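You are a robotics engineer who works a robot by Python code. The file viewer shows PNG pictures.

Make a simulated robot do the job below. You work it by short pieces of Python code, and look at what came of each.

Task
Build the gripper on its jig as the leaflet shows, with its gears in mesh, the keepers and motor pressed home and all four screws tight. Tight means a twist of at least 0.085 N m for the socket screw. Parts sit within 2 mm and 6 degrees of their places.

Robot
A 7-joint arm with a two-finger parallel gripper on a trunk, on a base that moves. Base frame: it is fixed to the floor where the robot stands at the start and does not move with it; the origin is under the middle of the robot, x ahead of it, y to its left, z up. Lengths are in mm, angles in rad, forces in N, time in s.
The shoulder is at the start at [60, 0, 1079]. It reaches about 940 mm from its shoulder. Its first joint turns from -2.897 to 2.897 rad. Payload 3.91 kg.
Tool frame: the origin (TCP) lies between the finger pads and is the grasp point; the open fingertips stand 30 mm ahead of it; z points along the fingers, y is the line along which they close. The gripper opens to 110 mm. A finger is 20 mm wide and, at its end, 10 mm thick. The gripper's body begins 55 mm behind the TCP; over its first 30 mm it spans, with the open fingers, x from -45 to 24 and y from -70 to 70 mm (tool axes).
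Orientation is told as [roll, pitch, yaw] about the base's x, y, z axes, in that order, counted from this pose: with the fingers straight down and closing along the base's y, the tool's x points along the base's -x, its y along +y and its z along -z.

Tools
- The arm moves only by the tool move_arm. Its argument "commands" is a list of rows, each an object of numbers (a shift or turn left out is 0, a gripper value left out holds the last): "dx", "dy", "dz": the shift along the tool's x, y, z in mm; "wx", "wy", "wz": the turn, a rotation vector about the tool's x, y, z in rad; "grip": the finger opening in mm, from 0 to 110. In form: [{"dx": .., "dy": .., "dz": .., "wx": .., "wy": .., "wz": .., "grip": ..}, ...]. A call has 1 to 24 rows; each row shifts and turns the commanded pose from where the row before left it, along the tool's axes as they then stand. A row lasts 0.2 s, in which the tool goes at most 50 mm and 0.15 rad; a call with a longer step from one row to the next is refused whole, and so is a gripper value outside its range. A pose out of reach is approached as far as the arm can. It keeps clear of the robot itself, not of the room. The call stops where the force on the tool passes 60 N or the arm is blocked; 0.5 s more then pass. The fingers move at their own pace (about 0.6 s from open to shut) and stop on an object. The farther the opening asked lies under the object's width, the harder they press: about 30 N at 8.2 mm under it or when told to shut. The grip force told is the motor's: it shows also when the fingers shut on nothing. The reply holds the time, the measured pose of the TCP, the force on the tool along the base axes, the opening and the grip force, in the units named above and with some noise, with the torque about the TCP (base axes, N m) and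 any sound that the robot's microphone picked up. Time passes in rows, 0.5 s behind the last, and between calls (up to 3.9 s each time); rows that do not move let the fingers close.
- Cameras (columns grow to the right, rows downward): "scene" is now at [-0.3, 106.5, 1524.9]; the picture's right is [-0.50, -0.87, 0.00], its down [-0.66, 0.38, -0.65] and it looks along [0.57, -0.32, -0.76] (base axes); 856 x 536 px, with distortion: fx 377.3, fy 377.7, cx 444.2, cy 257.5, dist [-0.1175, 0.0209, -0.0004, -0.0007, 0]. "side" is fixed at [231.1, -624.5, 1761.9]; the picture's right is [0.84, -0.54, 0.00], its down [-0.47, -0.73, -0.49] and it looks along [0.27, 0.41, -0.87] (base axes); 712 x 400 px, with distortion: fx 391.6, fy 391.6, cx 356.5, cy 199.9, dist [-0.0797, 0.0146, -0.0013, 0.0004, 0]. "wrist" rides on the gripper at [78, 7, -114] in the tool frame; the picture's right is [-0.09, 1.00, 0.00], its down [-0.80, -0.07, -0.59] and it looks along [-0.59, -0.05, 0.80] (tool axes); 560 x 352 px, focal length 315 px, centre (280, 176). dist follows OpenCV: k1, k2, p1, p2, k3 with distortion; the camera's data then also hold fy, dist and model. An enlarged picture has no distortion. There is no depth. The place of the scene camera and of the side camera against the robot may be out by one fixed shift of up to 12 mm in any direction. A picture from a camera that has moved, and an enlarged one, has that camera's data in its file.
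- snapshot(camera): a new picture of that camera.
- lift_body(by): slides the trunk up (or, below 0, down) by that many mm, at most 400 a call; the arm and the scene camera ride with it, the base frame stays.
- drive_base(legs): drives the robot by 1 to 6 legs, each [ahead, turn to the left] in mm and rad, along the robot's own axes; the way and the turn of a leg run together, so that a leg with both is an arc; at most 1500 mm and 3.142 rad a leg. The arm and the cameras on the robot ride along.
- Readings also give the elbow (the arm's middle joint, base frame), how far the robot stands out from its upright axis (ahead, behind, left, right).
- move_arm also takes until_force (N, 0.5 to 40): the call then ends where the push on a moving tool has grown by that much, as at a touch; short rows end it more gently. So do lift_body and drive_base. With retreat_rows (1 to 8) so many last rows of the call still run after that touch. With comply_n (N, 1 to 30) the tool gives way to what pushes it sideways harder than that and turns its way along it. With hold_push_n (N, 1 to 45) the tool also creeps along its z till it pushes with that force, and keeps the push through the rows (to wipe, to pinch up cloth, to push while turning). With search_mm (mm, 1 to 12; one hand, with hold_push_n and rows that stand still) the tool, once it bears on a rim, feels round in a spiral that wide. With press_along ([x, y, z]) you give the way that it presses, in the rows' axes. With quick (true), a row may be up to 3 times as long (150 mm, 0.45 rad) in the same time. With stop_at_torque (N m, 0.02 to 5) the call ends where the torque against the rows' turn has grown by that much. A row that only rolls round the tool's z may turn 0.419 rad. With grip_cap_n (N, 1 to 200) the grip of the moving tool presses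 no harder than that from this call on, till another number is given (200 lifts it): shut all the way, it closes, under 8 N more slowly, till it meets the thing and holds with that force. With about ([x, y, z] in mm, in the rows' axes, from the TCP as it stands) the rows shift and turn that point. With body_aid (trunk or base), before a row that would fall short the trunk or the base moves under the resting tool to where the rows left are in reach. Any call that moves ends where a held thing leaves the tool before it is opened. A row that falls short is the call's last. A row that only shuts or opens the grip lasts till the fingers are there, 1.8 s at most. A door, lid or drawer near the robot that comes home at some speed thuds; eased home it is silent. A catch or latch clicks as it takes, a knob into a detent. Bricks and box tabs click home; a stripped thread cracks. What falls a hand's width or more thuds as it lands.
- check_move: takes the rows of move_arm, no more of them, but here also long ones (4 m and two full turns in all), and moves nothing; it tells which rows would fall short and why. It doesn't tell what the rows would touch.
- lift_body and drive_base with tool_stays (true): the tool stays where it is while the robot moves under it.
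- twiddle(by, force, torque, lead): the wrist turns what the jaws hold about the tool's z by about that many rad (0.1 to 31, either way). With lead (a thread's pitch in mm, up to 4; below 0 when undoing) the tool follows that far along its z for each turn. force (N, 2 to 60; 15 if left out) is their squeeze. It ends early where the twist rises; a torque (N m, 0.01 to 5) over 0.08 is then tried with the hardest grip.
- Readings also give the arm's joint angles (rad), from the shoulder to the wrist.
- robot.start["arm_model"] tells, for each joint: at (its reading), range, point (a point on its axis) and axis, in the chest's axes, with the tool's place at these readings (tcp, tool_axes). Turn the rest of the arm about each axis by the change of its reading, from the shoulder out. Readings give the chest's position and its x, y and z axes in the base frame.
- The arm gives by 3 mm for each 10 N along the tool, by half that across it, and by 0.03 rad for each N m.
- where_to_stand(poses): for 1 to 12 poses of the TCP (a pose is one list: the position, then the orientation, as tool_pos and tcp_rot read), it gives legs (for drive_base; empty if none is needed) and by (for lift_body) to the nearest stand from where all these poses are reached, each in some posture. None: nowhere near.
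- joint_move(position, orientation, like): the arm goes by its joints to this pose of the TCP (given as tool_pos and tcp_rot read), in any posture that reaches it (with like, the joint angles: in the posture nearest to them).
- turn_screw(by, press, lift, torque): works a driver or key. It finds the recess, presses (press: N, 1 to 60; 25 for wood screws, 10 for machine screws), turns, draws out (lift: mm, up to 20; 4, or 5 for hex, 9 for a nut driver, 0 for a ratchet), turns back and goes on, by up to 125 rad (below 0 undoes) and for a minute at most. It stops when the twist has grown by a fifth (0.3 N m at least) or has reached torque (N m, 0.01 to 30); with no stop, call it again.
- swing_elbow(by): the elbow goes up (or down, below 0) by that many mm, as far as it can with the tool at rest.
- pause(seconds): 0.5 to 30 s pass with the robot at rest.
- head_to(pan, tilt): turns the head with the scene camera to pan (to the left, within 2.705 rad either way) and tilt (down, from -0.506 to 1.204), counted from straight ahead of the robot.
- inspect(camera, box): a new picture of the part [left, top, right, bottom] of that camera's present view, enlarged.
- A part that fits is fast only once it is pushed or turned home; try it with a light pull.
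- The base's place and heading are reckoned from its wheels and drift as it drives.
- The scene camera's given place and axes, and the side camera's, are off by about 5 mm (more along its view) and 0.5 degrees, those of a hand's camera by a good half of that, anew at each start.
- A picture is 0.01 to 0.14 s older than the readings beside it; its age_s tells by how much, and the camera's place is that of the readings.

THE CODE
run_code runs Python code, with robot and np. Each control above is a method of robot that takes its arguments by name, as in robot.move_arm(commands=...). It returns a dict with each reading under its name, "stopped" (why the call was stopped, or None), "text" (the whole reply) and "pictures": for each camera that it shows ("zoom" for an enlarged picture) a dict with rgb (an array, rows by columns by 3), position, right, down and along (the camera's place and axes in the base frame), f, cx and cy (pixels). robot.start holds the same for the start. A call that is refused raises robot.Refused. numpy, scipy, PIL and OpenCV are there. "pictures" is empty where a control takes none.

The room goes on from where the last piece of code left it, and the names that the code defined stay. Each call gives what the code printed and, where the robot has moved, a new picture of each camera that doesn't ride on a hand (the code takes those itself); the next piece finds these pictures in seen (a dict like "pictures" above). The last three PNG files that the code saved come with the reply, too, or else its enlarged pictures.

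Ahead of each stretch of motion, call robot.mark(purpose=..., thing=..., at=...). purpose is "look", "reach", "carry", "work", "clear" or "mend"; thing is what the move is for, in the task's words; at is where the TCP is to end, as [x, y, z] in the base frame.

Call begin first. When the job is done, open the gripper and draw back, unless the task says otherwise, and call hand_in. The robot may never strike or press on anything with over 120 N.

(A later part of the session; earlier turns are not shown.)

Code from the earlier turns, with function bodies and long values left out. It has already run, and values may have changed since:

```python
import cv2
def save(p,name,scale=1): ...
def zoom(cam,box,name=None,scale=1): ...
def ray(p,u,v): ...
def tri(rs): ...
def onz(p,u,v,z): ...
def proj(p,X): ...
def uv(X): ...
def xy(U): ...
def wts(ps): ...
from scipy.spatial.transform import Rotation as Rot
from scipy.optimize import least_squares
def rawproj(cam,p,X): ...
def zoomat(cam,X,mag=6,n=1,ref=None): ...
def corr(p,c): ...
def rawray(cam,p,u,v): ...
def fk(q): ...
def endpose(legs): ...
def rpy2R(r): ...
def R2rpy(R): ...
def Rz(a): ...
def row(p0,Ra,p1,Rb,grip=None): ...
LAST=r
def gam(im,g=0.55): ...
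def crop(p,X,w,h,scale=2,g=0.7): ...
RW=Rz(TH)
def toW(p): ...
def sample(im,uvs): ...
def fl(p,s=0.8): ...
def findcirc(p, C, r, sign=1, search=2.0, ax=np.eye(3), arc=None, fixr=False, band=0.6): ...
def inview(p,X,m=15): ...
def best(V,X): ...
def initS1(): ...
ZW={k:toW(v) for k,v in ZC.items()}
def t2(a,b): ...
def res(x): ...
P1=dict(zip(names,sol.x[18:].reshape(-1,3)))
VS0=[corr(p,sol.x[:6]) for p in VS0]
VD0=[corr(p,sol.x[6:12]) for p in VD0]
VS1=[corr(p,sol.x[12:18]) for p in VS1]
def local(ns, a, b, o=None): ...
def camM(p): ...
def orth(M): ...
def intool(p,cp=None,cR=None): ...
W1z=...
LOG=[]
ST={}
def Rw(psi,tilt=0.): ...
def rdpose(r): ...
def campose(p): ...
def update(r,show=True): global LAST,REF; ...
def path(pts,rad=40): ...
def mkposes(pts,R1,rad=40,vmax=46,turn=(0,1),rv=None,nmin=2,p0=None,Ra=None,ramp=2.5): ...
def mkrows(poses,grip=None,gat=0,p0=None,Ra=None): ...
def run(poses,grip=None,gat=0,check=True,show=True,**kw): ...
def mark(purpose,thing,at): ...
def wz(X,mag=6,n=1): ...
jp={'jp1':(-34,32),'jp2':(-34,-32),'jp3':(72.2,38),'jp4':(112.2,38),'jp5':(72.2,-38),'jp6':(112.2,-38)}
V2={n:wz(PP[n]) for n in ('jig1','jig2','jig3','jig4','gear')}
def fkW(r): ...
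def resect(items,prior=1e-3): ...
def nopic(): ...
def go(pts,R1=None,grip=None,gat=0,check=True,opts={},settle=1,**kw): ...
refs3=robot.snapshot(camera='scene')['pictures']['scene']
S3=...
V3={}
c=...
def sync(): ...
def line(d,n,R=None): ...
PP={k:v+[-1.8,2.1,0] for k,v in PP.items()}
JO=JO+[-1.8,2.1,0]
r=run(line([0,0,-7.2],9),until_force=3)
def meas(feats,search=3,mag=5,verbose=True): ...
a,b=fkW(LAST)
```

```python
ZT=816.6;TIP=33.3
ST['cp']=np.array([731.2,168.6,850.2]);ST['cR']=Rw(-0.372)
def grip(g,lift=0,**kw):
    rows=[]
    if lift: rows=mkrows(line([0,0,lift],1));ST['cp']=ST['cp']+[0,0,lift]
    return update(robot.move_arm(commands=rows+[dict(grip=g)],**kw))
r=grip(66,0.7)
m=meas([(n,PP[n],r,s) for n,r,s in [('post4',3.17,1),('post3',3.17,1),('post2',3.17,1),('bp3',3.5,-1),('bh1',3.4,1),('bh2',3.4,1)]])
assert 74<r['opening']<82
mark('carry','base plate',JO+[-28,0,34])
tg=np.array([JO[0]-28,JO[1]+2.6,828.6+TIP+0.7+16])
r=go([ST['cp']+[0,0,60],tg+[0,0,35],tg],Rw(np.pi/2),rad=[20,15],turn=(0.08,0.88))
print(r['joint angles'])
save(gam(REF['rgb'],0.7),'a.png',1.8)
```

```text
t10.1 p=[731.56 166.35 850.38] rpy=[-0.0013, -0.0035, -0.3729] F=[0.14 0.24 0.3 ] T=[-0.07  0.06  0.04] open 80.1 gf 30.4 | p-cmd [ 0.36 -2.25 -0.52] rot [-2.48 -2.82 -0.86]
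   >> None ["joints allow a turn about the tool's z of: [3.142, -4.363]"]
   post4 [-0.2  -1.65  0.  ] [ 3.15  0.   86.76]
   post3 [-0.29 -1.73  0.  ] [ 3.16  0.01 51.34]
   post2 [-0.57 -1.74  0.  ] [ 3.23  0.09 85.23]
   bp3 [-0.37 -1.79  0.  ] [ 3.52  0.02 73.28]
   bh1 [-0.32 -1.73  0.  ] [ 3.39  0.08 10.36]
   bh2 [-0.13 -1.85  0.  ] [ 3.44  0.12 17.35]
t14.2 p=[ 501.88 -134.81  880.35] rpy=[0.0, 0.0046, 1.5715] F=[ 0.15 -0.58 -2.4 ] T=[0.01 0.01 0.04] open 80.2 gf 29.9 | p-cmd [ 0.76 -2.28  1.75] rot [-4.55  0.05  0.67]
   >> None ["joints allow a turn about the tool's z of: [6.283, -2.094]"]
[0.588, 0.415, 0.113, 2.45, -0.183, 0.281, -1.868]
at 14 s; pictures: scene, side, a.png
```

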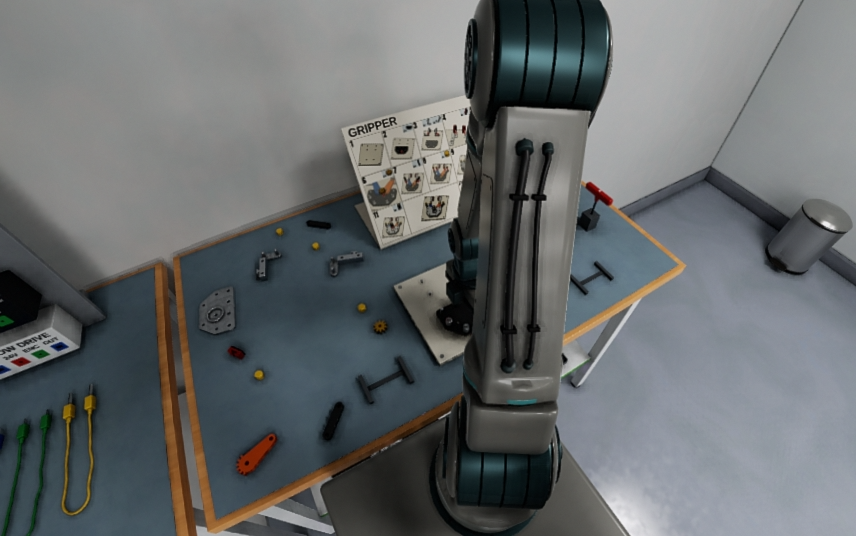

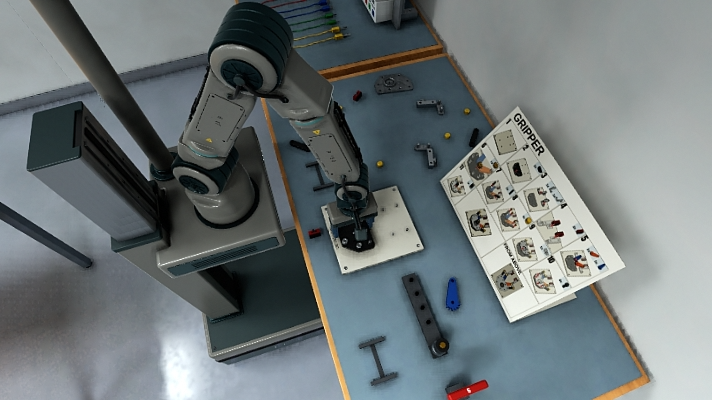

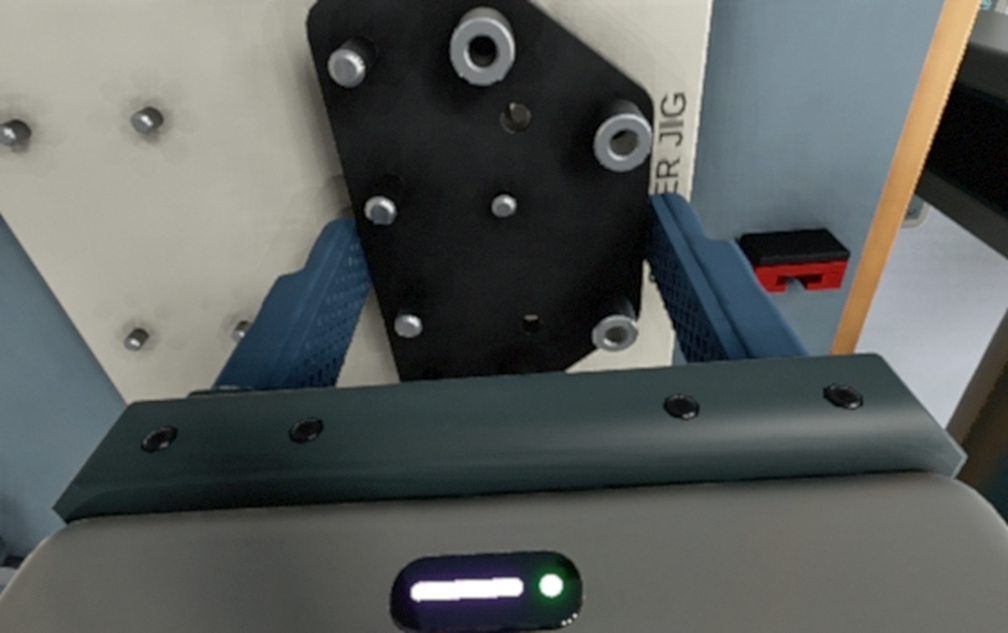

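```python
from scipy.spatial import ConvexHull
def mosaic(M=4,rows=3,n=1):
    W,H=560*M,int(352/M*rows)*M;w,h=560//M,352//M;out=np.zeros((H,W,3),np.uint8)
    for j in range(rows):
        for i in range(M):
            ts=[zoom('wrist',[i*w,j*h,(i+1)*w,(j+1)*h]) for k in range(n)];t=ts[0];rgb=np.round(np.mean([a['rgb'] for a in ts],0)).astype(np.uint8);s=t['f']/(315*M)
            A=np.array([[s,0,t['cx']+(i*w*M+0.5-280*M)*s-0.5],[0,s,t['cy']+(j*h*M+0.5-176*M)*s-0.5]])
            out[j*h*M:(j+1)*h*M,i*w*M:(i+1)*w*M]=cv2.warpAffine(rgb,A,(w*M,h*M),flags=cv2.INTER_LINEAR|cv2.WARP_INVERSE_MAP,borderMode=cv2.BORDER_REPLICATE)
    p=toW(REF);p.update(rgb=out,f=315.*M,cx=280.*M,cy=176.*M,open=LAST['opening'],tp=ST['p'].copy(),tR=ST['R'].copy(),id=len(LOG)-1,q=LAST['joint angles']);return p
def T4(p,R=np.eye(3)):
    T=np.eye(4);T[:3,:3]=R;T[:3,3]=p;return T
def ap(T,X): return np.asarray(X,float)@T[:3,:3].T+T[:3,3]
def handmask(p):
    if 'open' not in p: return None
    if '_m' not in p:
        m=np.zeros(p['rgb'].shape[:2],np.uint8);q=intool(p);o=p['open']/2
        for s in (-1,1):
            for (z0,z1,t0,t1,hw) in ((8,34.5,14,11.5,11.5),(-58,14,22,19,11.5)):
                B=np.array([[x-0.8,s*(o+y),z] for x in(-hw,hw) for z,t in((z0,t0),(z1,t1)) for y in(-0.8,t)]);u=proj(q,B)
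                cv2.fillConvexPoly(m,np.round(u[ConvexHull(u).vertices]).astype(np.int32),1)
        k=p['f']/315;cv2.fillConvexPoly(m,np.int32([[(x-280)*k+p['cx'],(y-176)*k+p['cy']] for x,y in ((40,222),(500,193),(560,250),(560,352),(0,352),(0,260))]),1)
        p['_m']=m
    return p['_m']
def ring(c,r,n=48,arc=None):
    a=np.linspace(0,2*np.pi,n,endpoint=False) if arc is None else np.linspace(arc[0],arc[1],n)
    return np.array(c,float)+r*np.c_[np.cos(a),np.sin(a),0*a],np.c_[-np.sin(a),np.cos(a),0*a]
def primpts(pr,p,T):
    # returns model points and tangents (counter-clockwise seen from above)
    if pr[0]=='circ': return ring(pr[1],pr[2],40,pr[4] if len(pr)>4 else None)
    if pr[0]=='poly':
        P=np.array(pr[1],float);X=[];Tn=[]
        for a,b in zip(P[:-1],P[1:]):
            L=np.linalg.norm(b-a);n=max(1,int(L/pr[2]))
            for t in (np.arange(n)+0.5)/n: X.append(a+(b-a)*t);Tn.append((b-a)/L)
        return np.array(X),np.array(Tn)
    if pr[0] in('rev','hull'):
        P=np.vstack([ring(np.array(pr[1])+[0,0,z],r,48)[0] for r,z in pr[2]]) if pr[0]=='rev' else np.array(pr[1],float)
        u=proj(p,ap(T,P));v=ConvexHull(u).vertices[::-1];v=np.r_[v,v[0]];s=np.r_[0,np.cumsum(np.linalg.norm(np.diff(u[v],axis=0),axis=1))]
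        ss=(np.arange(48)+.5)/48*s[-1];i=np.searchsorted(s,ss)-1;t=((ss-s[i])/(s[i+1]-s[i]))[:,None];d=P[v[i+1]]-P[v[i]]
        return P[v[i]]+d*t,d/np.linalg.norm(d,axis=1)[:,None]
def edgepts(prims,p,T,hide=None):
    X=[];Tn=[];S=[];I=[]
    for k,pr in enumerate(prims):
        x,t=primpts(pr,p,T);X.append(x);Tn.append(t);S+=[pr[3]]*len(x);I+=[k]*len(x)
    X=np.vstack(X);Tn=np.vstack(Tn);S=np.array(S);I=np.array(I);q=proj(p,ap(T,X));t=proj(p,ap(T,X+0.05*Tn))-q;t/=np.linalg.norm(t,axis=1)[:,None]+1e-12
    n=np.c_[-t[:,1],t[:,0]];H,W=p['rgb'].shape[:2];ok=(q[:,0]>4)&(q[:,0]<W-4)&(q[:,1]>4)&(q[:,1]<H-4)&((ap(T,X)-p['position'])@p['along']>10)
    for m in (handmask(p),hide):
        if m is not None: ok&=m[np.clip(q[:,1].astype(int),0,H-1),np.clip(q[:,0].astype(int),0,W-1)]==0
    return X[ok],q[ok],n[ok],S[ok],I[ok]
def gradn(p,q,n,S):
    im=fl(p,1.0);g=sample(im,q+n)-sample(im,q-n);return np.where(S==0,np.linalg.norm(g,axis=-1),S*g.sum(-1)/1.73)
def dT(x,T): return T4(T[:3,3]+x[:3],Rot.from_rotvec(x[3:6]).as_matrix()@T[:3,:3])
def fit(prims,ims,T,sig=(5,5,0.01,1e-5,1e-5,0.1),search=3,ysearch=0,bands=(0.9,0.5,0.35,0.3),hide=None,verbose=True,gmin=2.0):
    if isinstance(ims,dict): ims=[ims]
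    T0=T.copy();sig=np.array(sig,float)
    if search>0:
        E=[(p,)+edgepts(prims,p,T,hide) for p in ims];o=np.arange(-search,search+1e-6,max(0.25,search/12));bs=-1e9
        for a in (np.arange(-ysearch,ysearch+1e-6,ysearch/6) if ysearch else [0]):
            O=np.array([[x,y,0] for x in o for y in o]);sc=0
            for p,X,q,n,S,I in E:
                if len(X)==0: continue
                g=gradn(p,proj(p,ap(dT(np.r_[0,0,0,0,0,a],T),X)[None]+O[:,None]),n[None]*2,S[None]);sc=sc+(np.sign(g)*np.sqrt(abs(g))).sum(1)
            if np.max(sc)>bs: bs=np.max(sc);bx=np.r_[O[np.argmax(sc)],0,0,a]
        T=dT(bx,T)
    for b in bands:
        D=[]
        for p in ims:
            X,q,n,S,I=edgepts(prims,p,T,hide)
            if len(X)==0: continue
            px=np.linalg.norm(T[:3,3]-p['position'])/p['f'];B=max(b/px,1.6);t=np.linspace(-B,B,33)
            g=gradn(p,q[None]+t[:,None,None]*n[None],n[None],S[None]);i=np.argmax(g*(1-0.3*(t/B)[:,None]**2),0);gm=g[i,np.arange(len(X))]
            w=np.clip(g-0.6*gm,0,None)*(abs(t[:,None]-t[i])<2.2);tt=(w*t[:,None]).sum(0)/(w.sum(0)+1e-9);ok=(gm>gmin)&(i>0)&(i<32)
            D.append((p,X[ok],(q+tt[:,None]*n)[ok],n[ok],I[ok],px,len(X)))
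        def f(x,T=T):
            U=dT(x,T);e=np.concatenate([((proj(p,ap(U,X))-q)*n).sum(1)*px/0.08 for p,X,q,n,I,px,_ in D])
            e=np.sign(e)*np.sqrt(np.log1p(e*e))
            return np.r_[e*0.5,(U[:3,3]-T0[:3,3])/sig[:3],Rot.from_matrix(U[:3,:3]@T0[:3,:3].T).as_rotvec()/sig[3:]]
        s=least_squares(f,np.zeros(6),x_scale=[1,1,1,.01,.01,.01]);T=dT(s.x,T)
    e=np.concatenate([((proj(p,ap(T,X))-q)*n).sum(1)*px for p,X,q,n,I,px,_ in D]);II=np.concatenate([d[4] for d in D])
    sd=np.sqrt(np.diag(np.linalg.inv(s.jac.T@s.jac)))
    FIT.update(e=e,I=II,sd=sd,D=D)
    if verbose: print('  fit',T[:3,3],'rpy',np.round(Rot.from_matrix(T[:3,:3]).as_euler('xyz'),4).tolist(),'n %d/%d mad %.3f'%(len(e),sum(d[6] for d in D),np.median(abs(e))),'sd',sd*[1,1,1,1e3,1e3,1e3])
    return T
FIT={}
def overlay(p,sets,X=None,w=900,h=700,scale=1,g=0.7):
    u,v=proj(p,X) if X is not None else (p['rgb'].shape[1]/2,p['rgb'].shape[0]/2)
    M=np.array([[1/scale,0,u-0.5-w/2/scale],[0,1/scale,v-0.5-h/2/scale]]);im=gam(cv2.warpAffine(p['rgb'],M,(w,h),flags=(cv2.INTER_CUBIC if scale>=1 else cv2.INTER_LINEAR)|cv2.WARP_INVERSE_MAP),g).copy()
    for k,(prims,T) in enumerate(sets):
        q=edgepts(prims,p,T)[1]
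        for a in (q-[u,v])*scale+[w/2,h/2]: cv2.circle(im,(int(a[0]*8),int(a[1]*8)),8,[(0,255,0),(255,0,255),(0,255,255),(255,255,0)][k%4],-1,cv2.LINE_AA,3)
    return im
def Tp(x,y,z,yaw=0): return T4([x,y,z],Rz(yaw))
MOS={};MOS['base_h']=mh=mosaic()
def jpin(x,y,h=6,c=1.2): return ('rev',(x,y,0),[(3,0),(3,h-c),(3-c,h)],1)
# register the wrist view V2 on the corner screws, then each pin by itself
V2c={n:corr(p,c) for n,p in V2.items()} if False else None
for n,a in jp.items():
    out=[]
    for h in (5,6,7):
        T=fit([jpin(0,0,h)],V2[n],Tp(JO[0]+a[0],JO[1]+a[1],828.6),sig=(5,5,1e-3,1e-5,1e-5,1e-5),search=4,verbose=False);out.append((h,np.round(T[:2,3]-JO[:2],2).tolist(),len(FIT['e']),round(float(np.mean(abs(FIT['e']))),3)))
    print(n,out)
nopic()
```

```text
jp1 [(5, [-31.38, 34.63], 41, 0.12), (6, [-31.25, 34.88], 39, 0.097), (7, [-31.37, 34.89], 39, 0.1)]
jp2 [(5, [-31.97, -28.84], 37, 0.15), (6, [-32.62, -28.14], 37, 0.075), (7, [-33.69, -31.58], 40, 0.072)]
jp3 [(5, [69.28, 39.35], 40, 0.059), (6, [72.99, 38.73], 30, 0.06), (7, [73.04, 38.71], 39, 0.069)]
jp4 [(5, [109.78, 39.4], 39, 0.058), (6, [113.33, 38.75], 31, 0.062), (7, [113.36, 38.74], 39, 0.089)]
jp5 [(5, [75.32, -33.68], 42, 0.075), (6, [72.92, -37.63], 31, 0.059), (7, [73.11, -37.71], 41, 0.075)]
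jp6 [(5, [113.29, -37.7], 38, 0.054), (6, [113.29, -37.71], 34, 0.05), (7, [113.34, -37.72], 46, 0.083)]
at 14 s; pictures: n.png
```

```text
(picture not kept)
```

```python
ims=[]
for n,a in jp.items():
    T=fit([jpin(0,0,6.5)],V2[n],Tp(JO[0]+a[0]+0.8,JO[1]+a[1]+0.6,828.6),sig=(5,5,1e-3,1e-5,1e-5,1e-5),search=1,verbose=False);print(n,T[:3,3]-JO,len(FIT['e']),np.mean(abs(FIT['e'])))
    ims.append(overlay(V2[n],[([jpin(0,0,6.5)],T)],T[:3,3]+[0,0,3],400,350,4))
save(np.vstack([np.hstack(ims[:3]),np.hstack(ims[3:])]),'a.png')
```

```text
jp1 [-33.92  32.04   0.02] 37 0.11480327695255119
jp2 [-33.62 -31.69   0.02] 39 0.10119517237688355
jp3 [73.01 38.71  0.02] 35 0.07988779670178785
jp4 [113.32  38.74   0.02] 30 0.054162023804371975
jp5 [ 72.93 -37.64   0.02] 35 0.07994407202706784
jp6 [114.09 -37.94   0.02] 38 0.07082846186950129
at 14 s; pictures: a.png
```

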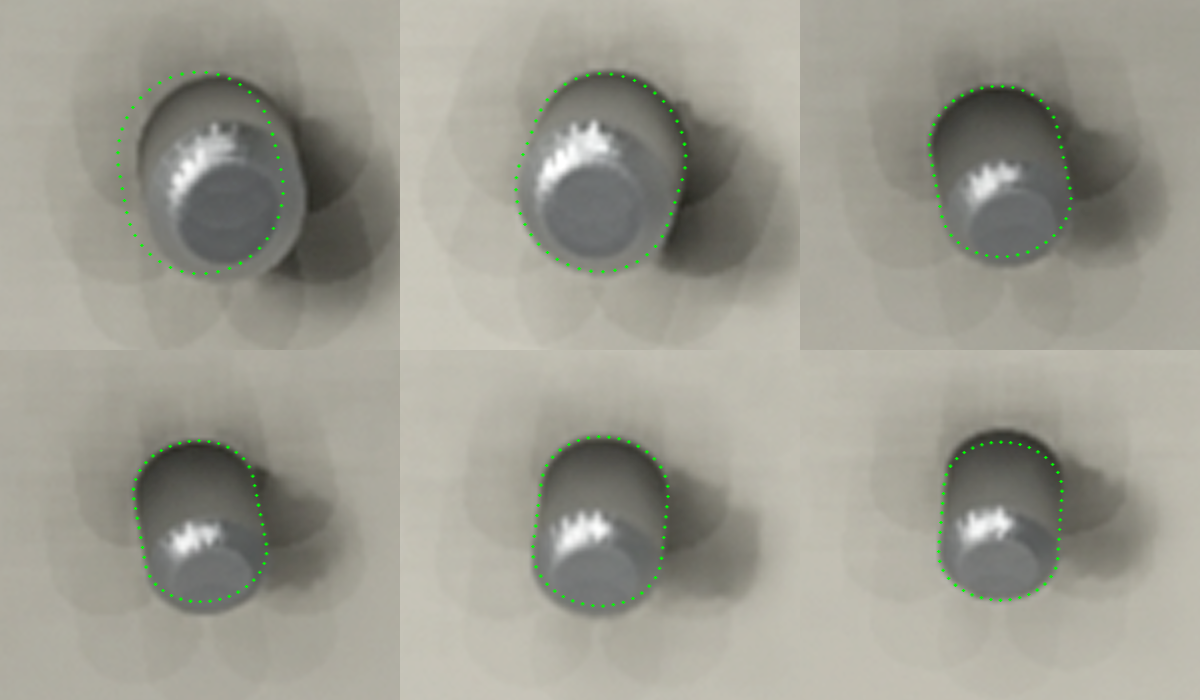

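```python
def jpin(x,y,h=7.3,c=1.2): return ('rev',(x,y,0),[(3,0),(3,h-c),(3-c,h)],0)
jp={'jp1':(-34,32),'jp2':(-34,-32),'jp3':(72.2,38),'jp4':(112.2,38),'jp5':(72.2,-38),'jp6':(112.2,-38)}
js={'jig1':(-73,88),'jig2':(-73,-88),'jig3':(123,-88),'jig4':(123,88)}
def jigm(h=7.3): return [jpin(*a,h) for a in jp.values()]+[('rev',(x,y,0),[(5,0),(5,0.8)],1) for x,y in js.values()]
ims=[V2[n] for n in list(jp)+list(js)]
for h in (7,7.3,7.6):
    T=fit(jigm(h),ims,Tp(JO[0]+0.8,JO[1]+0.6,828.6),sig=(5,5,3,.01,.01,.1),search=0.5);print(h,np.mean(abs(FIT['e'])))
def perprim(prims,ims,T,names):
    for n,pr in zip(names,prims):
        try:
            U=fit([pr],ims,T,sig=(5,5,1e-3,1e-6,1e-6,1e-6),search=0,bands=(0.5,0.3,0.3),verbose=False);print('   ',n,(T[:3,:3].T@(U[:3,3]-T[:3,3]))[:2],len(FIT['e']),end=';')
        except Exception as ex: print('   ',n,'none',end=';')
    print()
T=fit(jigm(),ims,T,sig=(5,5,3,.01,.01,.1),search=0);perprim(jigm(),ims,T,list(jp)+list(js));TJ2=T
JO1=(P1['jig1']+P1['jig2'])/2+[73,0,-0.5]
for V in (VS0,VD0,VS1):
    T=fit(jigm(),V[10:12],Tp(*JO1,0.0016),sig=(5,5,0.2,1e-4,1e-4,.1),search=1);perprim(jigm(),V[10:12],T,list(jp)+list(js))
nopic()
```

```text
fit [ 528.95 -134.43  830.34] rpy [-0.0002, 0.0002, -0.0005] n 668/768 mad 0.053 sd [0.03 0.02 0.09 0.51 0.6  0.2 ]
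7 0.07769153150630918
  fit [ 529.01 -134.43  829.96] rpy [-0.0003, -0.002, -0.0005] n 669/767 mad 0.040 sd [0.03 0.02 0.08 0.48 0.55 0.18]
7.3 0.062305655132967895
  fit [ 529.1  -134.44  829.49] rpy [-0.0002, -0.0046, -0.0004] n 685/765 mad 0.052 sd [0.03 0.02 0.09 0.49 0.62 0.19]
7.6 0.07103526878159558
  fit [ 529.   -134.43  829.98] rpy [-0.0003, -0.002, -0.0005] n 668/767 mad 0.040 sd [0.03 0.02 0.09 0.48 0.57 0.18]
    jp1 [ 0.03 -0.02] 48;    jp2 [0.02 0.02] 47;    jp3 [-0.05  0.02] 91;    jp4 [0.03 0.01] 125;    jp5 [-0.07 -0.01] 76;    jp6 [ 0.02 -0.02] 129;    jig1 [-0.01  0.63] 13;    jig2 [-0.01  0.47] 46;    jig3 [0.4  0.32] 90;    jig4 [0.34 0.55] 78;
  fit [ 525.49 -130.88  828.63] rpy [-0.0, 0.0, 0.0006] n 583/585 mad 0.103 sd [0.11 0.05 0.12 0.1  0.1  0.19]
    jp1 [0.11 0.02] 81;    jp2 [ 0.07 -0.02] 96;    jp3 [-0.05  0.03] 63;    jp4 [-0.04  0.06] 48;    jp5 [-0.02 -0.06] 48;    jp6 [-0.1   0.02] 48;    jig1 [0.02 0.21] 48;    jig2 [0.03 0.05] 57;    jig3 [0.14 0.01] 48;    jig4 [0.09 0.38] 48;
  fit [ 525.61 -130.79  828.49] rpy [0.0, 0.0, 0.0014] n 605/624 mad 0.125 sd [0.03 0.07 0.14 0.1  0.1  0.22]
    jp1 [0.07 0.03] 94;    jp2 [ 0.01 -0.04] 90;    jp3 [-0.13  0.03] 90;    jp4 [0.04 0.03] 47;    jp5 [-0.05 -0.06] 47;    jp6 [-0.02 -0.02] 48;    jig1 [-0.4   0.07] 46;    jig2 [-0.2   0.42] 36;    jig3 [-0.1   0.43] 38;    jig4 [-0.15  0.4 ] 46;
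  fit [ 525.64 -130.93  828.62] rpy [-0.0, 0.0, 0.0] n 587/595 mad 0.111 sd [0.07 0.05 0.11 0.1  0.1  0.22]
    jp1 [-0.05  0.04] 45;    jp2 [ 0.09 -0.12] 94;    jp3 [-0.1   0.08] 93;    jp4 [-0.06  0.06] 47;    jp5 [-0.04 -0.08] 48;    jp6 [-0.03 -0.01] 48;    jig1 [-0.26  0.47] 45;    jig2 [-0.1   0.13] 64;    jig3 [0.19 0.2 ] 48;    jig4 [-0.12  0.41] 48;
at 14 s; pictures: n.png
```

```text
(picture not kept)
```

```python
JPINS=[jpin(*a) for a in jp.values()]
POSTS=[(-28,50),(-58,28),(-58,-28),(-28,-50)];BPINS=[(0,50),(0,17.5),(0,-17.5),(0,-50)];GP=(-29.25,-10.8)
BASE=[('circ',(x,y,20.65),3.17,1) for x,y in POSTS]+[('circ',(-34,y,8),3.4,1) for y in(32,-32)]+[('circ',(x,y,20.2),6.5,-1) for x,y in POSTS]
def inhand(Tt): return T4(ST['p'],ST['R'])@Tt
def totool(T): return np.linalg.inv(T4(ST['p'],ST['R']))@T
Tb=Tp(ST['p'][0]+28,ST['p'][1]-2.6,ST['p'][2]-33.7,0)
Tb=fit(BASE[:4],mh,Tb,sig=(5,5,2,.02,.02,.1),search=3,ysearch=0.03)
for x,y in POSTS[1:]:
    for z in (20.65,20.2):print(np.round(findcirc(mh,ap(Tb,[x,y,z]),6.6,-1,0.3)[0]-ap(Tb,[x,y,z]),2),np.round(findcirc(mh,ap(Tb,[x,y,z]),6.6,-1,0.3)[1:],2))
Tj=fit(JPINS[2:],mh,Tp(*JO,0),sig=(5,5,2,.002,.002,.003),search=4)
print('plate in jig',(np.linalg.inv(Tj)@Tb)[:3,3],Rot.from_matrix((np.linalg.inv(Tj)@Tb)[:3,:3]).as_euler('xyz')*1e3)
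save(overlay(mh,[(BASE,Tb),(JPINS[2:],Tj)],None,1400,660,0.625),'a.png')
```

```text
fit [ 530.15 -137.78  846.3 ] rpy [-0.0069, -0.0011, 0.0009] n 118/120 mad 0.021 sd [0.16 0.1  0.47 2.01 7.24 0.72]
[ 0.35 -0.43  0.  ] [ 6.44  0.22 11.15]
[ 0.23 -0.02  0.  ] [ 6.48  0.21 13.4 ]
[ 0.03 -0.02  0.  ] [ 6.51  0.04 94.2 ]
[-0.06  0.15  0.  ] [ 6.53  0.04 93.91]
[0.01 0.01 0.  ] [ 6.52  0.02 91.76]
[0.03 0.1  0.  ] [ 6.55  0.02 91.5 ]
  fit [ 528.15 -133.41  829.67] rpy [0.002, 0.0002, -0.0005] n 127/131 mad 0.038 sd [0.12 0.06 0.25 1.24 1.55 0.68]
plate in jig [ 2.01 -4.33 16.64] [-8.93 -1.33  1.44]
at 14 s; pictures: a.png
```

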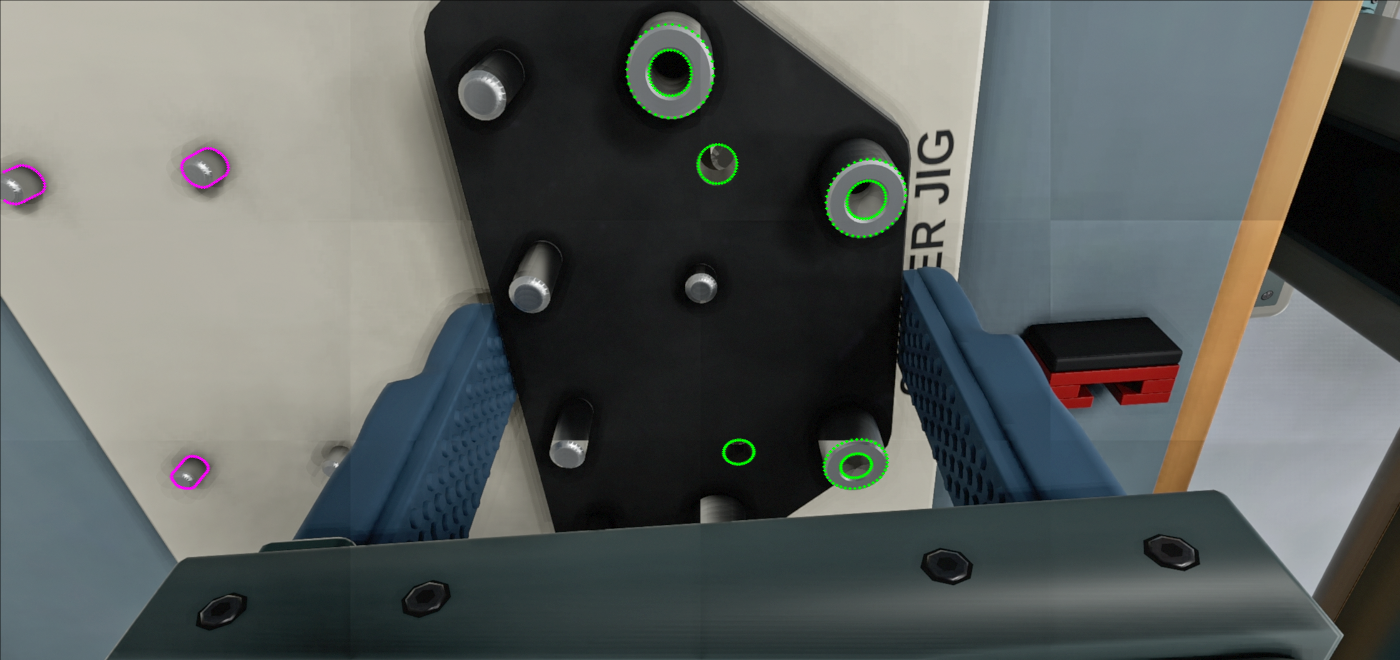

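```python
def toolfor(Tpart,Tgoal,gain_tilt=1.0):
    D=Tgoal@np.linalg.inv(Tpart);T=D@T4(ST['p'],ST['R']);return T[:3,3],T[:3,:3]
def rel(Tj,Tb):
    D=np.linalg.inv(Tj)@Tb;print('  rel',D[:3,3],'rot mrad',Rot.from_matrix(D[:3,:3]).as_euler('xyz')*1e3);return D
BASE=[('circ',(x,y,20.65),3.17,1) for x,y in POSTS]+[('circ',(x,y,20.65),6.52,-1) for x,y in POSTS[1:3]]+[('circ',(-34,y,8),3.4,0) for y in(32,-32)]
Hb=totool(Tb);sync()
p,R=toolfor(Tb,Tj@Tp(0,0,9.3))
r=go([p],R,nmin=3)
mh=mosaic()
Tb=fit(BASE[:4],mh,inhand(Hb),sig=(1,1,1,.01,.004,.01),search=0.5);Tj=fit(JPINS[2:],mh,Tj,sig=(5,5,2,.002,.002,.003),search=2);rel(Tj,Tb);nopic()
```

```text
t15.1 p=[ 499.49 -131.77  873.81] rpy=[-0.0027, -0.0038, 1.5713] F=[-0.09 -0.44 -2.3 ] T=[0.04 0.01 0.01] open 80.2 gf 29.9 | p-cmd [-0.43 -1.05  0.74] rot [-0.61 -4.08  1.28]
   >> None ["joints allow a turn about the tool's z of: [6.283, -2.094]"]
  fit [ 527.85 -134.47  839.8 ] rpy [0.0008, -0.0035, 0.0008] n 117/120 mad 0.022 sd [0.08 0.09 0.24 1.96 3.48 0.67]
  fit [ 527.35 -134.71  830.66] rpy [0.0017, 0.0005, -0.0013] n 95/96 mad 0.046 sd [0.19 0.06 0.35 1.81 1.92 1.02]
  rel [0.5  0.25 9.14] rot mrad [-0.91 -3.98  2.12]
at 15 s; pictures: scene, side, n.png
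```

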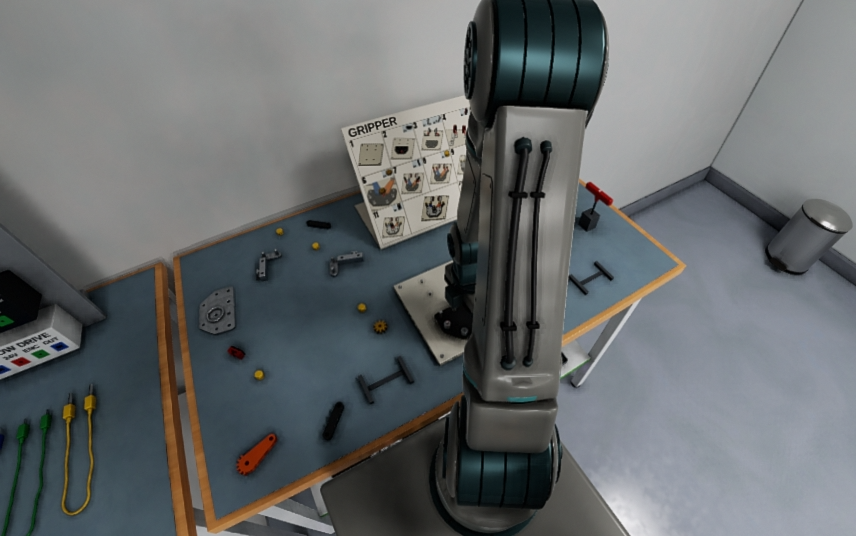

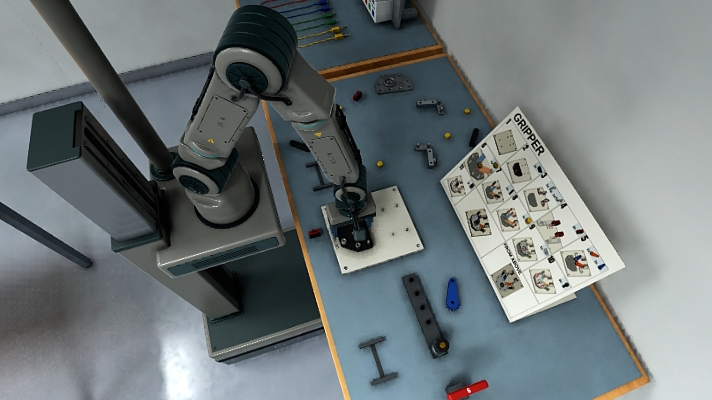

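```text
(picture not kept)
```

```python
def insert(Tpart,Tgoal,extra=2.0,step=1.5,force=7,first=1.0,rot=0.5,**kw):
    # straight down to Tgoal; the sideways rest is taken out in the first row
    sync();D=Tgoal@np.linalg.inv(Tpart);w=Rot.from_matrix(D[:3,:3]).as_rotvec()*[rot,rot,1]
    Rd=Rot.from_rotvec(w).as_matrix();p=Tgoal[:3,3]+Rd@(ST['p']-Tpart[:3,3]);R=Rd@ST['R']
    h=ST['p'][2]-p[2];n=int(np.ceil((h-first+extra)/step))
    ps=[(p+[0,0,h-first-(h-first+extra)*i/n],R) for i in range(n+1)]
    r=run(ps,until_force=force,**kw);print('   goal z %.2f now %.2f'%(p[2],ST['p'][2]));sync();return r
def update(r,show=True):
    global LAST,REF
    LAST=r;REF=(r.get('pictures') or {}).get('wrist') or robot.snapshot(camera='wrist')['pictures']['wrist']
    ST['p'],ST['R']=campose(REF);ST['rp'],ST['rR']=rdpose(r);ST['fp'],ST['fR']=fkW(r)
    LOG.append(dict(t=r['t'],p=ST['p'],R=ST['R'],rp=ST['rp'],rR=ST['rR'],fp=ST['fp'],fR=ST['fR'],q=r['joint angles'],F=r['ft_force'],cp=ST.get('cp'),cR=ST.get('cR')))
    if show:
        e=R2rpy(ST['R']);s='t%.1f p=%s rpy=%s F=%s T=%s open %.1f gf %.0f'%(r['t'],ST['p'],np.round(e,3).tolist(),np.round(RW@r['ft_force'],1),RW@r['ft_torque'],r['opening'],r['grasp_force'])
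        if 'cp' in ST: s+=' | err %s %s'%(np.round(ST['p']-ST['cp'],1),np.round(Rot.from_matrix(ST['R']@ST['cR'].T).as_rotvec()*1e3))
        print(s)
        ex=[l for l in r['text'].split('\n') if l.split(':')[0] not in ('t','tool_pos','tcp_rot','ft_force','ft_torque','opening','grasp_force','joint angles','elbow','trunk travel left (down, up)','robot x, y, heading','stands out','chest position','chest axes','head pan, tilt',"joints allow a turn about the tool's z of")]
        if ex: print('   >>',[l[:260].split('; the commanded pose now')[0] for l in ex])
    return r
r=insert(Tb,Tj@Tp(0,0,0))
mh=mosaic()
Tb=fit(BASE[:4],mh,inhand(Hb),sig=(1,1,1,.01,.004,.01),search=0.5);Tj=fit(JPINS[2:],mh,Tj,sig=(5,5,2,.002,.002,.003),search=2);rel(Tj,Tb)
save(overlay(mh,[],None,1120,528,0.5),'a.png')
```

```text
t17.5 p=[ 499.37 -130.78  862.57] rpy=[-0.0, -0.007, 1.572] F=[-0.1 -0.1 -2.6] T=[0.04 0.   0.01] open 80.2 gf 30 | err [ 0.3  1.2 -0.2] [3. 1. 3.]
   >> ['stopped in row 8: the force on the tool changed by as much as was asked']
   goal z 864.73 now 862.57
  fit [ 527.64 -133.34  828.5 ] rpy [0.0021, -0.001, 0.0018] n 116/120 mad 0.018 sd [0.08 0.09 0.24 1.88 3.48 0.66]
  fit [ 527.38 -133.64  829.58] rpy [0.0009, 0.0011, -0.0003] n 95/96 mad 0.035 sd [0.2  0.06 0.34 1.8  1.92 1.04]
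  rel [ 0.26  0.31 -1.08] rot mrad [ 1.2  -2.09  2.11]
at 18 s; pictures: scene, side, a.png
```

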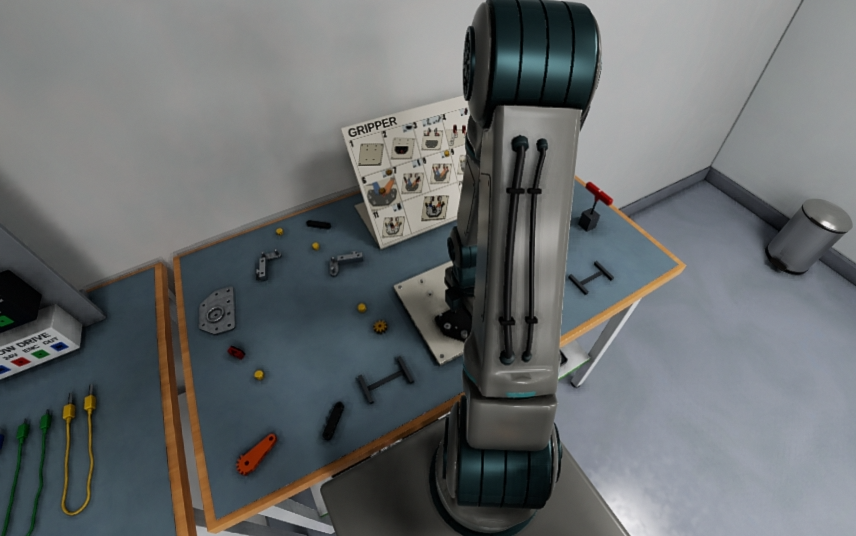

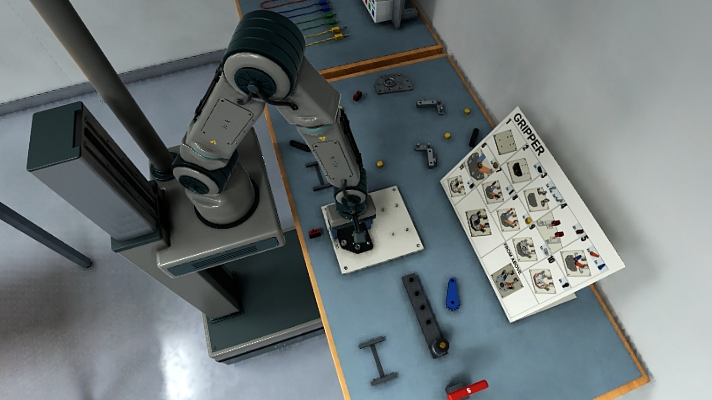

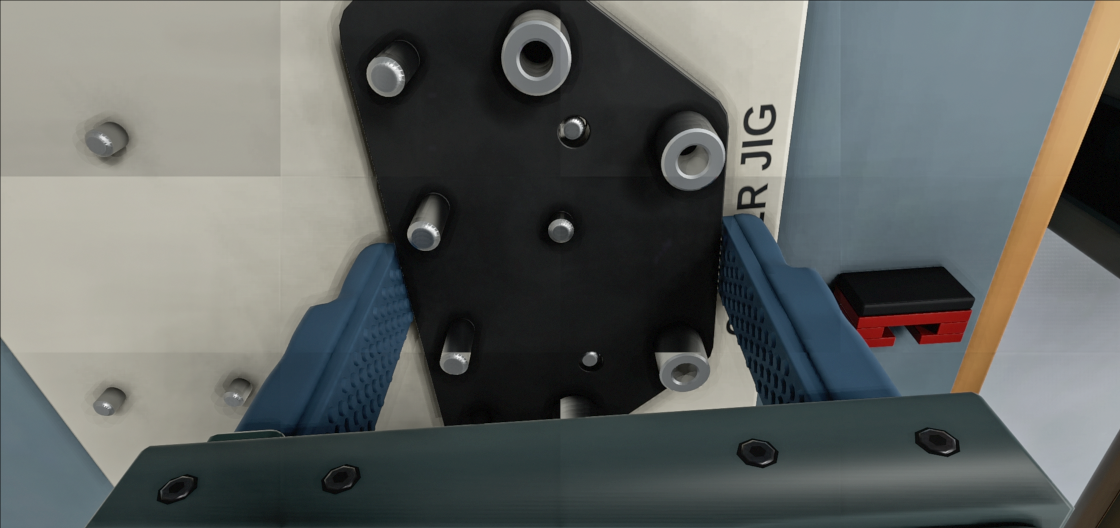

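```python
def ortho(p,T,z,xr,yr,s=12,g=0.7,grid=5):
    # picture of the plane z of frame T: X to the right, Y up
    xs=xr[0]+(np.arange(int((xr[1]-xr[0])*s))+.5)/s;ys=yr[1]-(np.arange(int((yr[1]-yr[0])*s))+.5)/s
    G=np.stack(np.broadcast_arrays(xs[None],ys[:,None],np.array(float(z))),-1);q=(proj(p,ap(T,G))-0.5).astype(np.float32)
    im=gam(cv2.remap(p['rgb'],q[...,0],q[...,1],cv2.INTER_CUBIC),g).copy()
    if grid:
        for x in np.arange(np.ceil(xr[0]/grid)*grid,xr[1],grid):
            for y in np.arange(np.ceil(yr[0]/grid)*grid,yr[1],grid):
                cv2.circle(im,(int((x-xr[0])*s),int((yr[1]-y)*s)),2 if (x%10==0 and y%10==0) else 1,(0,255,0),-1)
            if x%10==0: cv2.putText(im,'%d'%x,(int((x-xr[0])*s)-8,12),0,0.45,(255,255,0),1)
        for y in np.arange(np.ceil(yr[0]/10)*10,yr[1],10): cv2.putText(im,'%d'%y,(0,int((yr[1]-y)*s)+4),0,0.45,(255,255,0),1)
    return im
def frame2(a,b,x0=0,z=None):
    d=b-a;yaw=np.arctan2(d[1],d[0]);T=Tp(a[0],a[1],a[2] if z is None else z,yaw);return T@Tp(-x0,0,0)
TA1=frame2(P1['jA1'],P1['jA2'],21.54,ZT);TB1=frame2(P1['jB1'],P1['jB2'],21.54,ZT)
a=ortho(VS1[3],TB1,18,(-15,80),(-45,25),7.3);b=ortho(VD0[3],TB1,18,(-15,80),(-45,25),7.3)
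save(np.hstack([a,b]),'a.png')
# pads
pl=onz(ZW['s2'],262/1.6,78/1.6,ZT+16);pn=onz(ZW['s3'],635/1.6,722/1.6,ZT+16);print(pl,pn)
save(np.hstack([ortho(mh,Tp(405,-131,ZT,0),15,(-22,22),(-18,18),15),ortho(W1z[6],Tp(407,-133,ZT,0),15,(-22,22),(-18,18),15)]),'b.png')
```

```text
[663.5  318.85 832.6 ] [ 407.58 -108.15  832.6 ]
at 18 s; pictures: a.png, b.png
```

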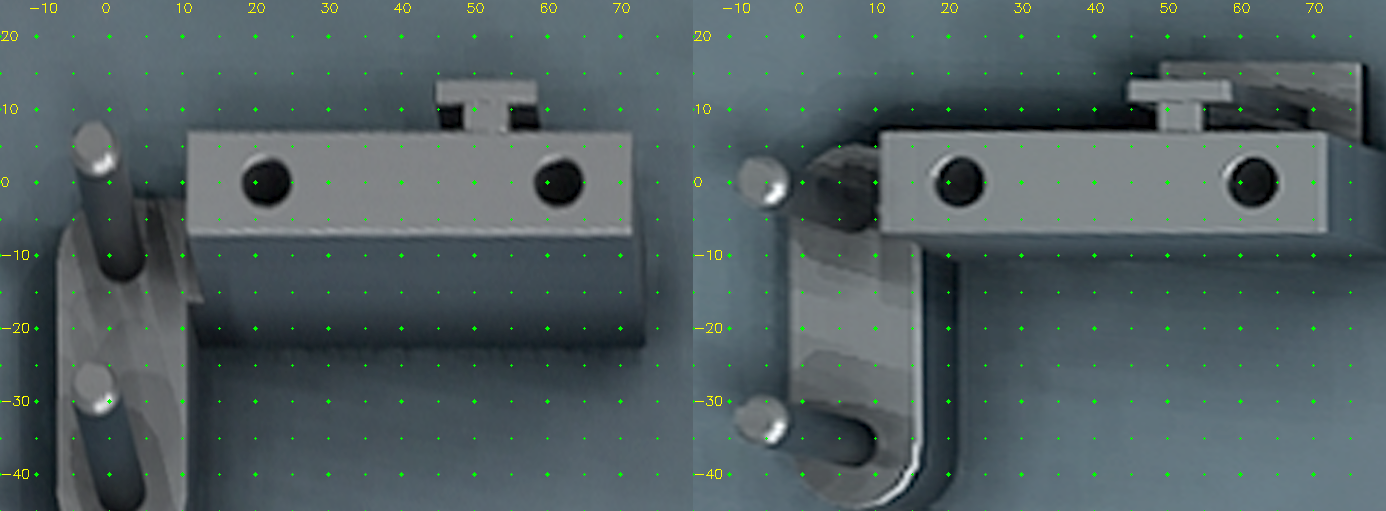

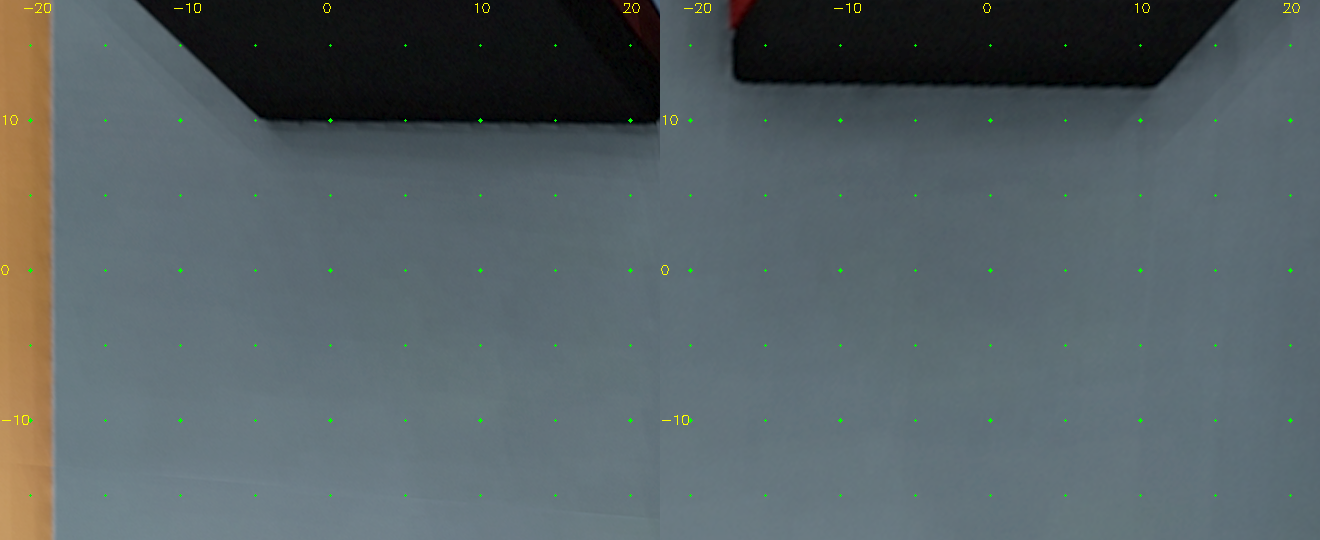

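```python
O1=np.array([3.4,-4.3,0]);TJ=Tp(527.6,-133.9,828.6,0)
def jaw(s):  # s=+1 left jaw (foot to +Y), -1 right jaw
    bar=[(10.7,-7,18),(71.6,-7,18),(71.6,7,18),(10.7,7,18),(10.7,-7,18)]
    return [('circ',(21.54,0,18),3.4,1),('circ',(61.54,0,18),3.4,1),('poly',bar,2.0,0)]
def release(g,up,nxt,R1,g2,turn=(0.1,0.85),rad=(20,25),**kw):
    # open, rise and go on in one flow
    ps=mkposes([ST['cp']+[0,0,up]]+list(nxt),R1,rad=list(rad),turn=turn,**kw);ps=ps+[ps[-1]]
    rows=mkrows(ps);c=robot.check_move(commands=rows[:24])
    if 'every row' not in c['text']: raise RuntimeError(c['text'])
    k=next(i for i,(p,R) in enumerate(ps) if p[2]>ST['cp'][2]+0.8*up or np.linalg.norm(p-ST['cp'])>1.5*up)+1
    rows[min(k,len(rows)-1)]['grip']=float(g2);rows=[dict(grip=float(g))]+rows;ps=[(ST['cp'],ST['cR'])]+ps
    for i in range(0,len(rows),24):
        r=robot.move_arm(commands=rows[i:i+24]);ST['cp'],ST['cR']=ps[min(i+24,len(rows))-1];update(r)
        if r['stopped']:break
    return r
save(np.hstack([ortho(mh,Tp(407,-110,ZT,0),15,(-22,22),(-18,18),15),ortho(W1z[6],Tp(409,-112,ZT,0),15,(-22,22),(-18,18),15)]),'b.png')
TA=T4(O1)@TA1;ga=ap(TA,[30,0,TIP+5.5])
mark('reach','left jaw',ga)
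r=release(90,70,[ga+[0,0,65],ga+[0,0,28]],Rw(2.921),30)
print(r['joint angles'])
mh=mosaic();TA=fit(jaw(1),mh,TA,sig=(5,5,2,.002,.002,.1),search=4,ysearch=0.02)
save(overlay(mh,[(jaw(1),TA)],None,1120,528,0.5),'a.png')
```

```text
t21.7 p=[878.85 220.12 882.94] rpy=[-0.002, -0.004, 2.917] F=[-0.7 -0.1 -0.9] T=[0.03 0.02 0.04] open 30.1 gf 0 | err [ 2.4 -0.3 -0.5] [ 3.  3. -4.]
[-0.094, 1.183, 0.506, 0.876, -0.503, 1.18, -2.398]
  fit [905.01 210.48 817.38] rpy [-0.0, 0.0, 2.913] n 21/154 mad 0.084 sd [0.51 0.15 1.18 2.   2.   3.7 ]
at 22 s; pictures: scene, side, b.png, a.png
```

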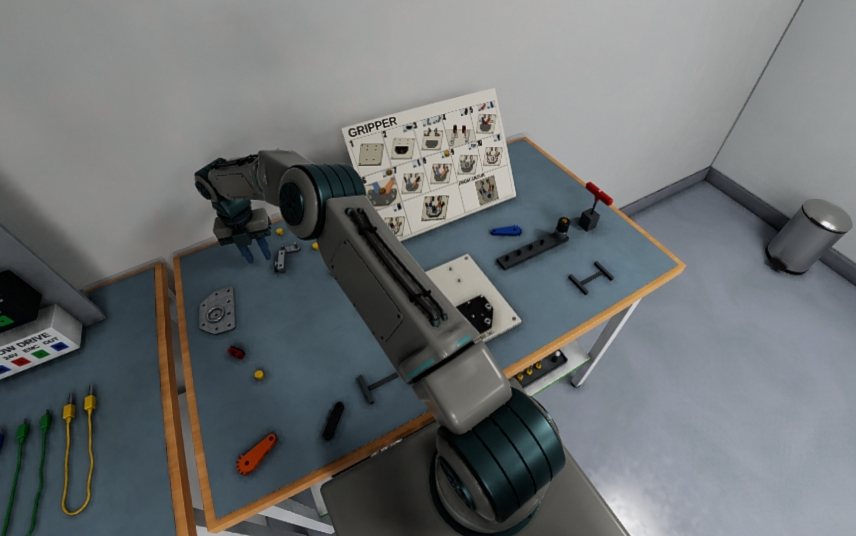

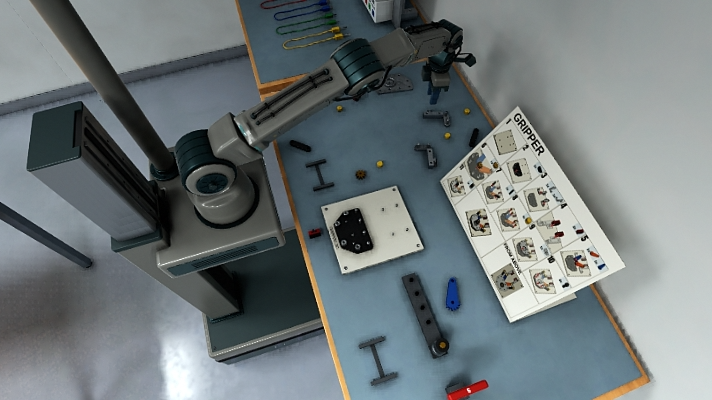

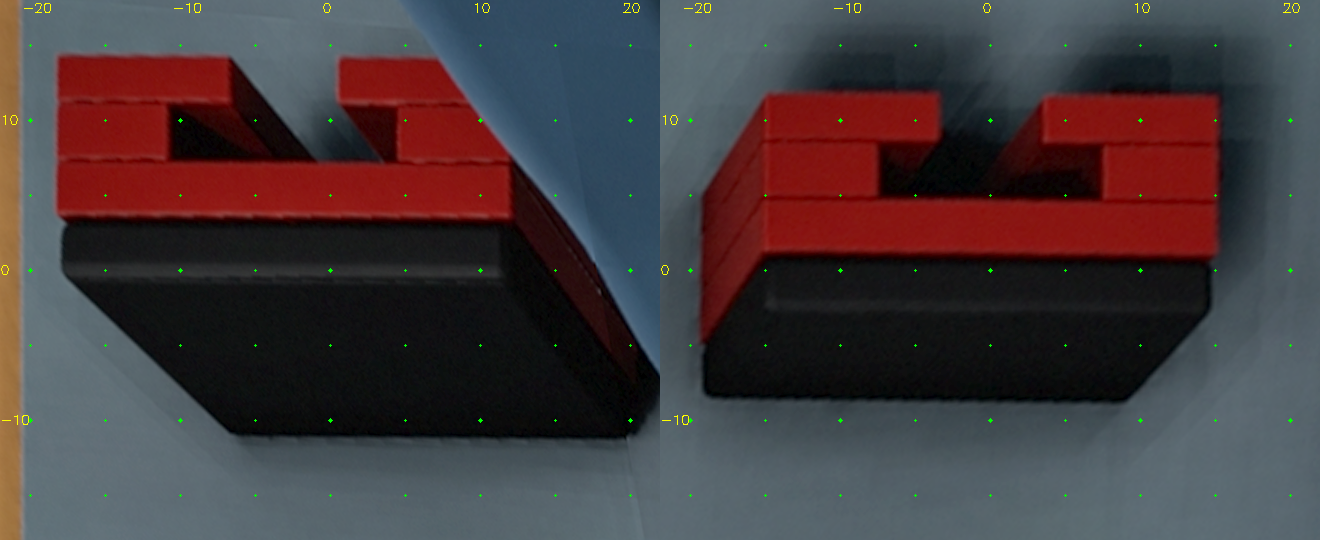

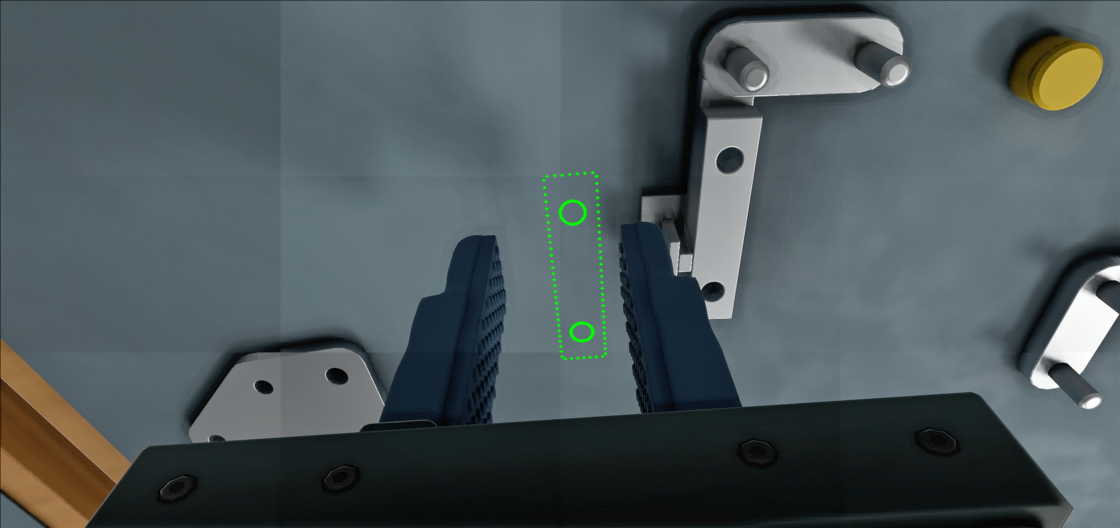

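```python
h1=onz(mh,730*2,160*2,ZT+18);h2=onz(mh,713*2,292*2,ZT+18);print(h1,h2,np.linalg.norm(h1-h2))
TA=frame2(h1,h2,21.54,ZT);TA=fit(jaw(1),mh,TA,sig=(5,5,2,.002,.002,.1),search=2,ysearch=0.02)
for n,r_,s in (('k2',8,0),('cov_p1',3.88,1),('cov_s1',3.25,1)):
    c=findcirc(mh,PP[n],r_,s,4);print(n,c[0]-PP[n],np.round(c[1:],2))
for y in (0,32.5):
    for z in (23.5,):
        c=findcirc(mh,ap(TA,[0,y,z]),2.2,0,1);print(ap(np.linalg.inv(TA),c[0]),np.round(c[1:],2))
a=zoom('side',[270,68,500,197]);save(a,'b.png',1.5)
save(ortho(mh,TA,18,(-15,80),(-25,45),11),'a.png')
```

```text
[885.04 171.84 834.6 ] [846.35 182.87 834.6 ] 40.229925221363736
  fit [904.21 165.4  812.94] rpy [-0.0003, 0.0, 2.8604] n 90/92 mad 0.078 sd [0.25 0.11 0.62 1.99 1.99 1.87]
k2 [-0.63  0.91  0.  ] [ 8.01  0.03 64.98]
cov_p1 [-0.69  0.62  0.  ] [ 3.87  0.02 61.7 ]
cov_s1 [-0.7   0.65  0.  ] [ 3.26  0.04 65.96]
[ 0.03  2.18 23.5 ] [ 2.35  0.16 47.37]
[-0.68 31.76 23.5 ] [ 2.09  0.32 21.84]
at 22 s; pictures: b.png, a.png
```

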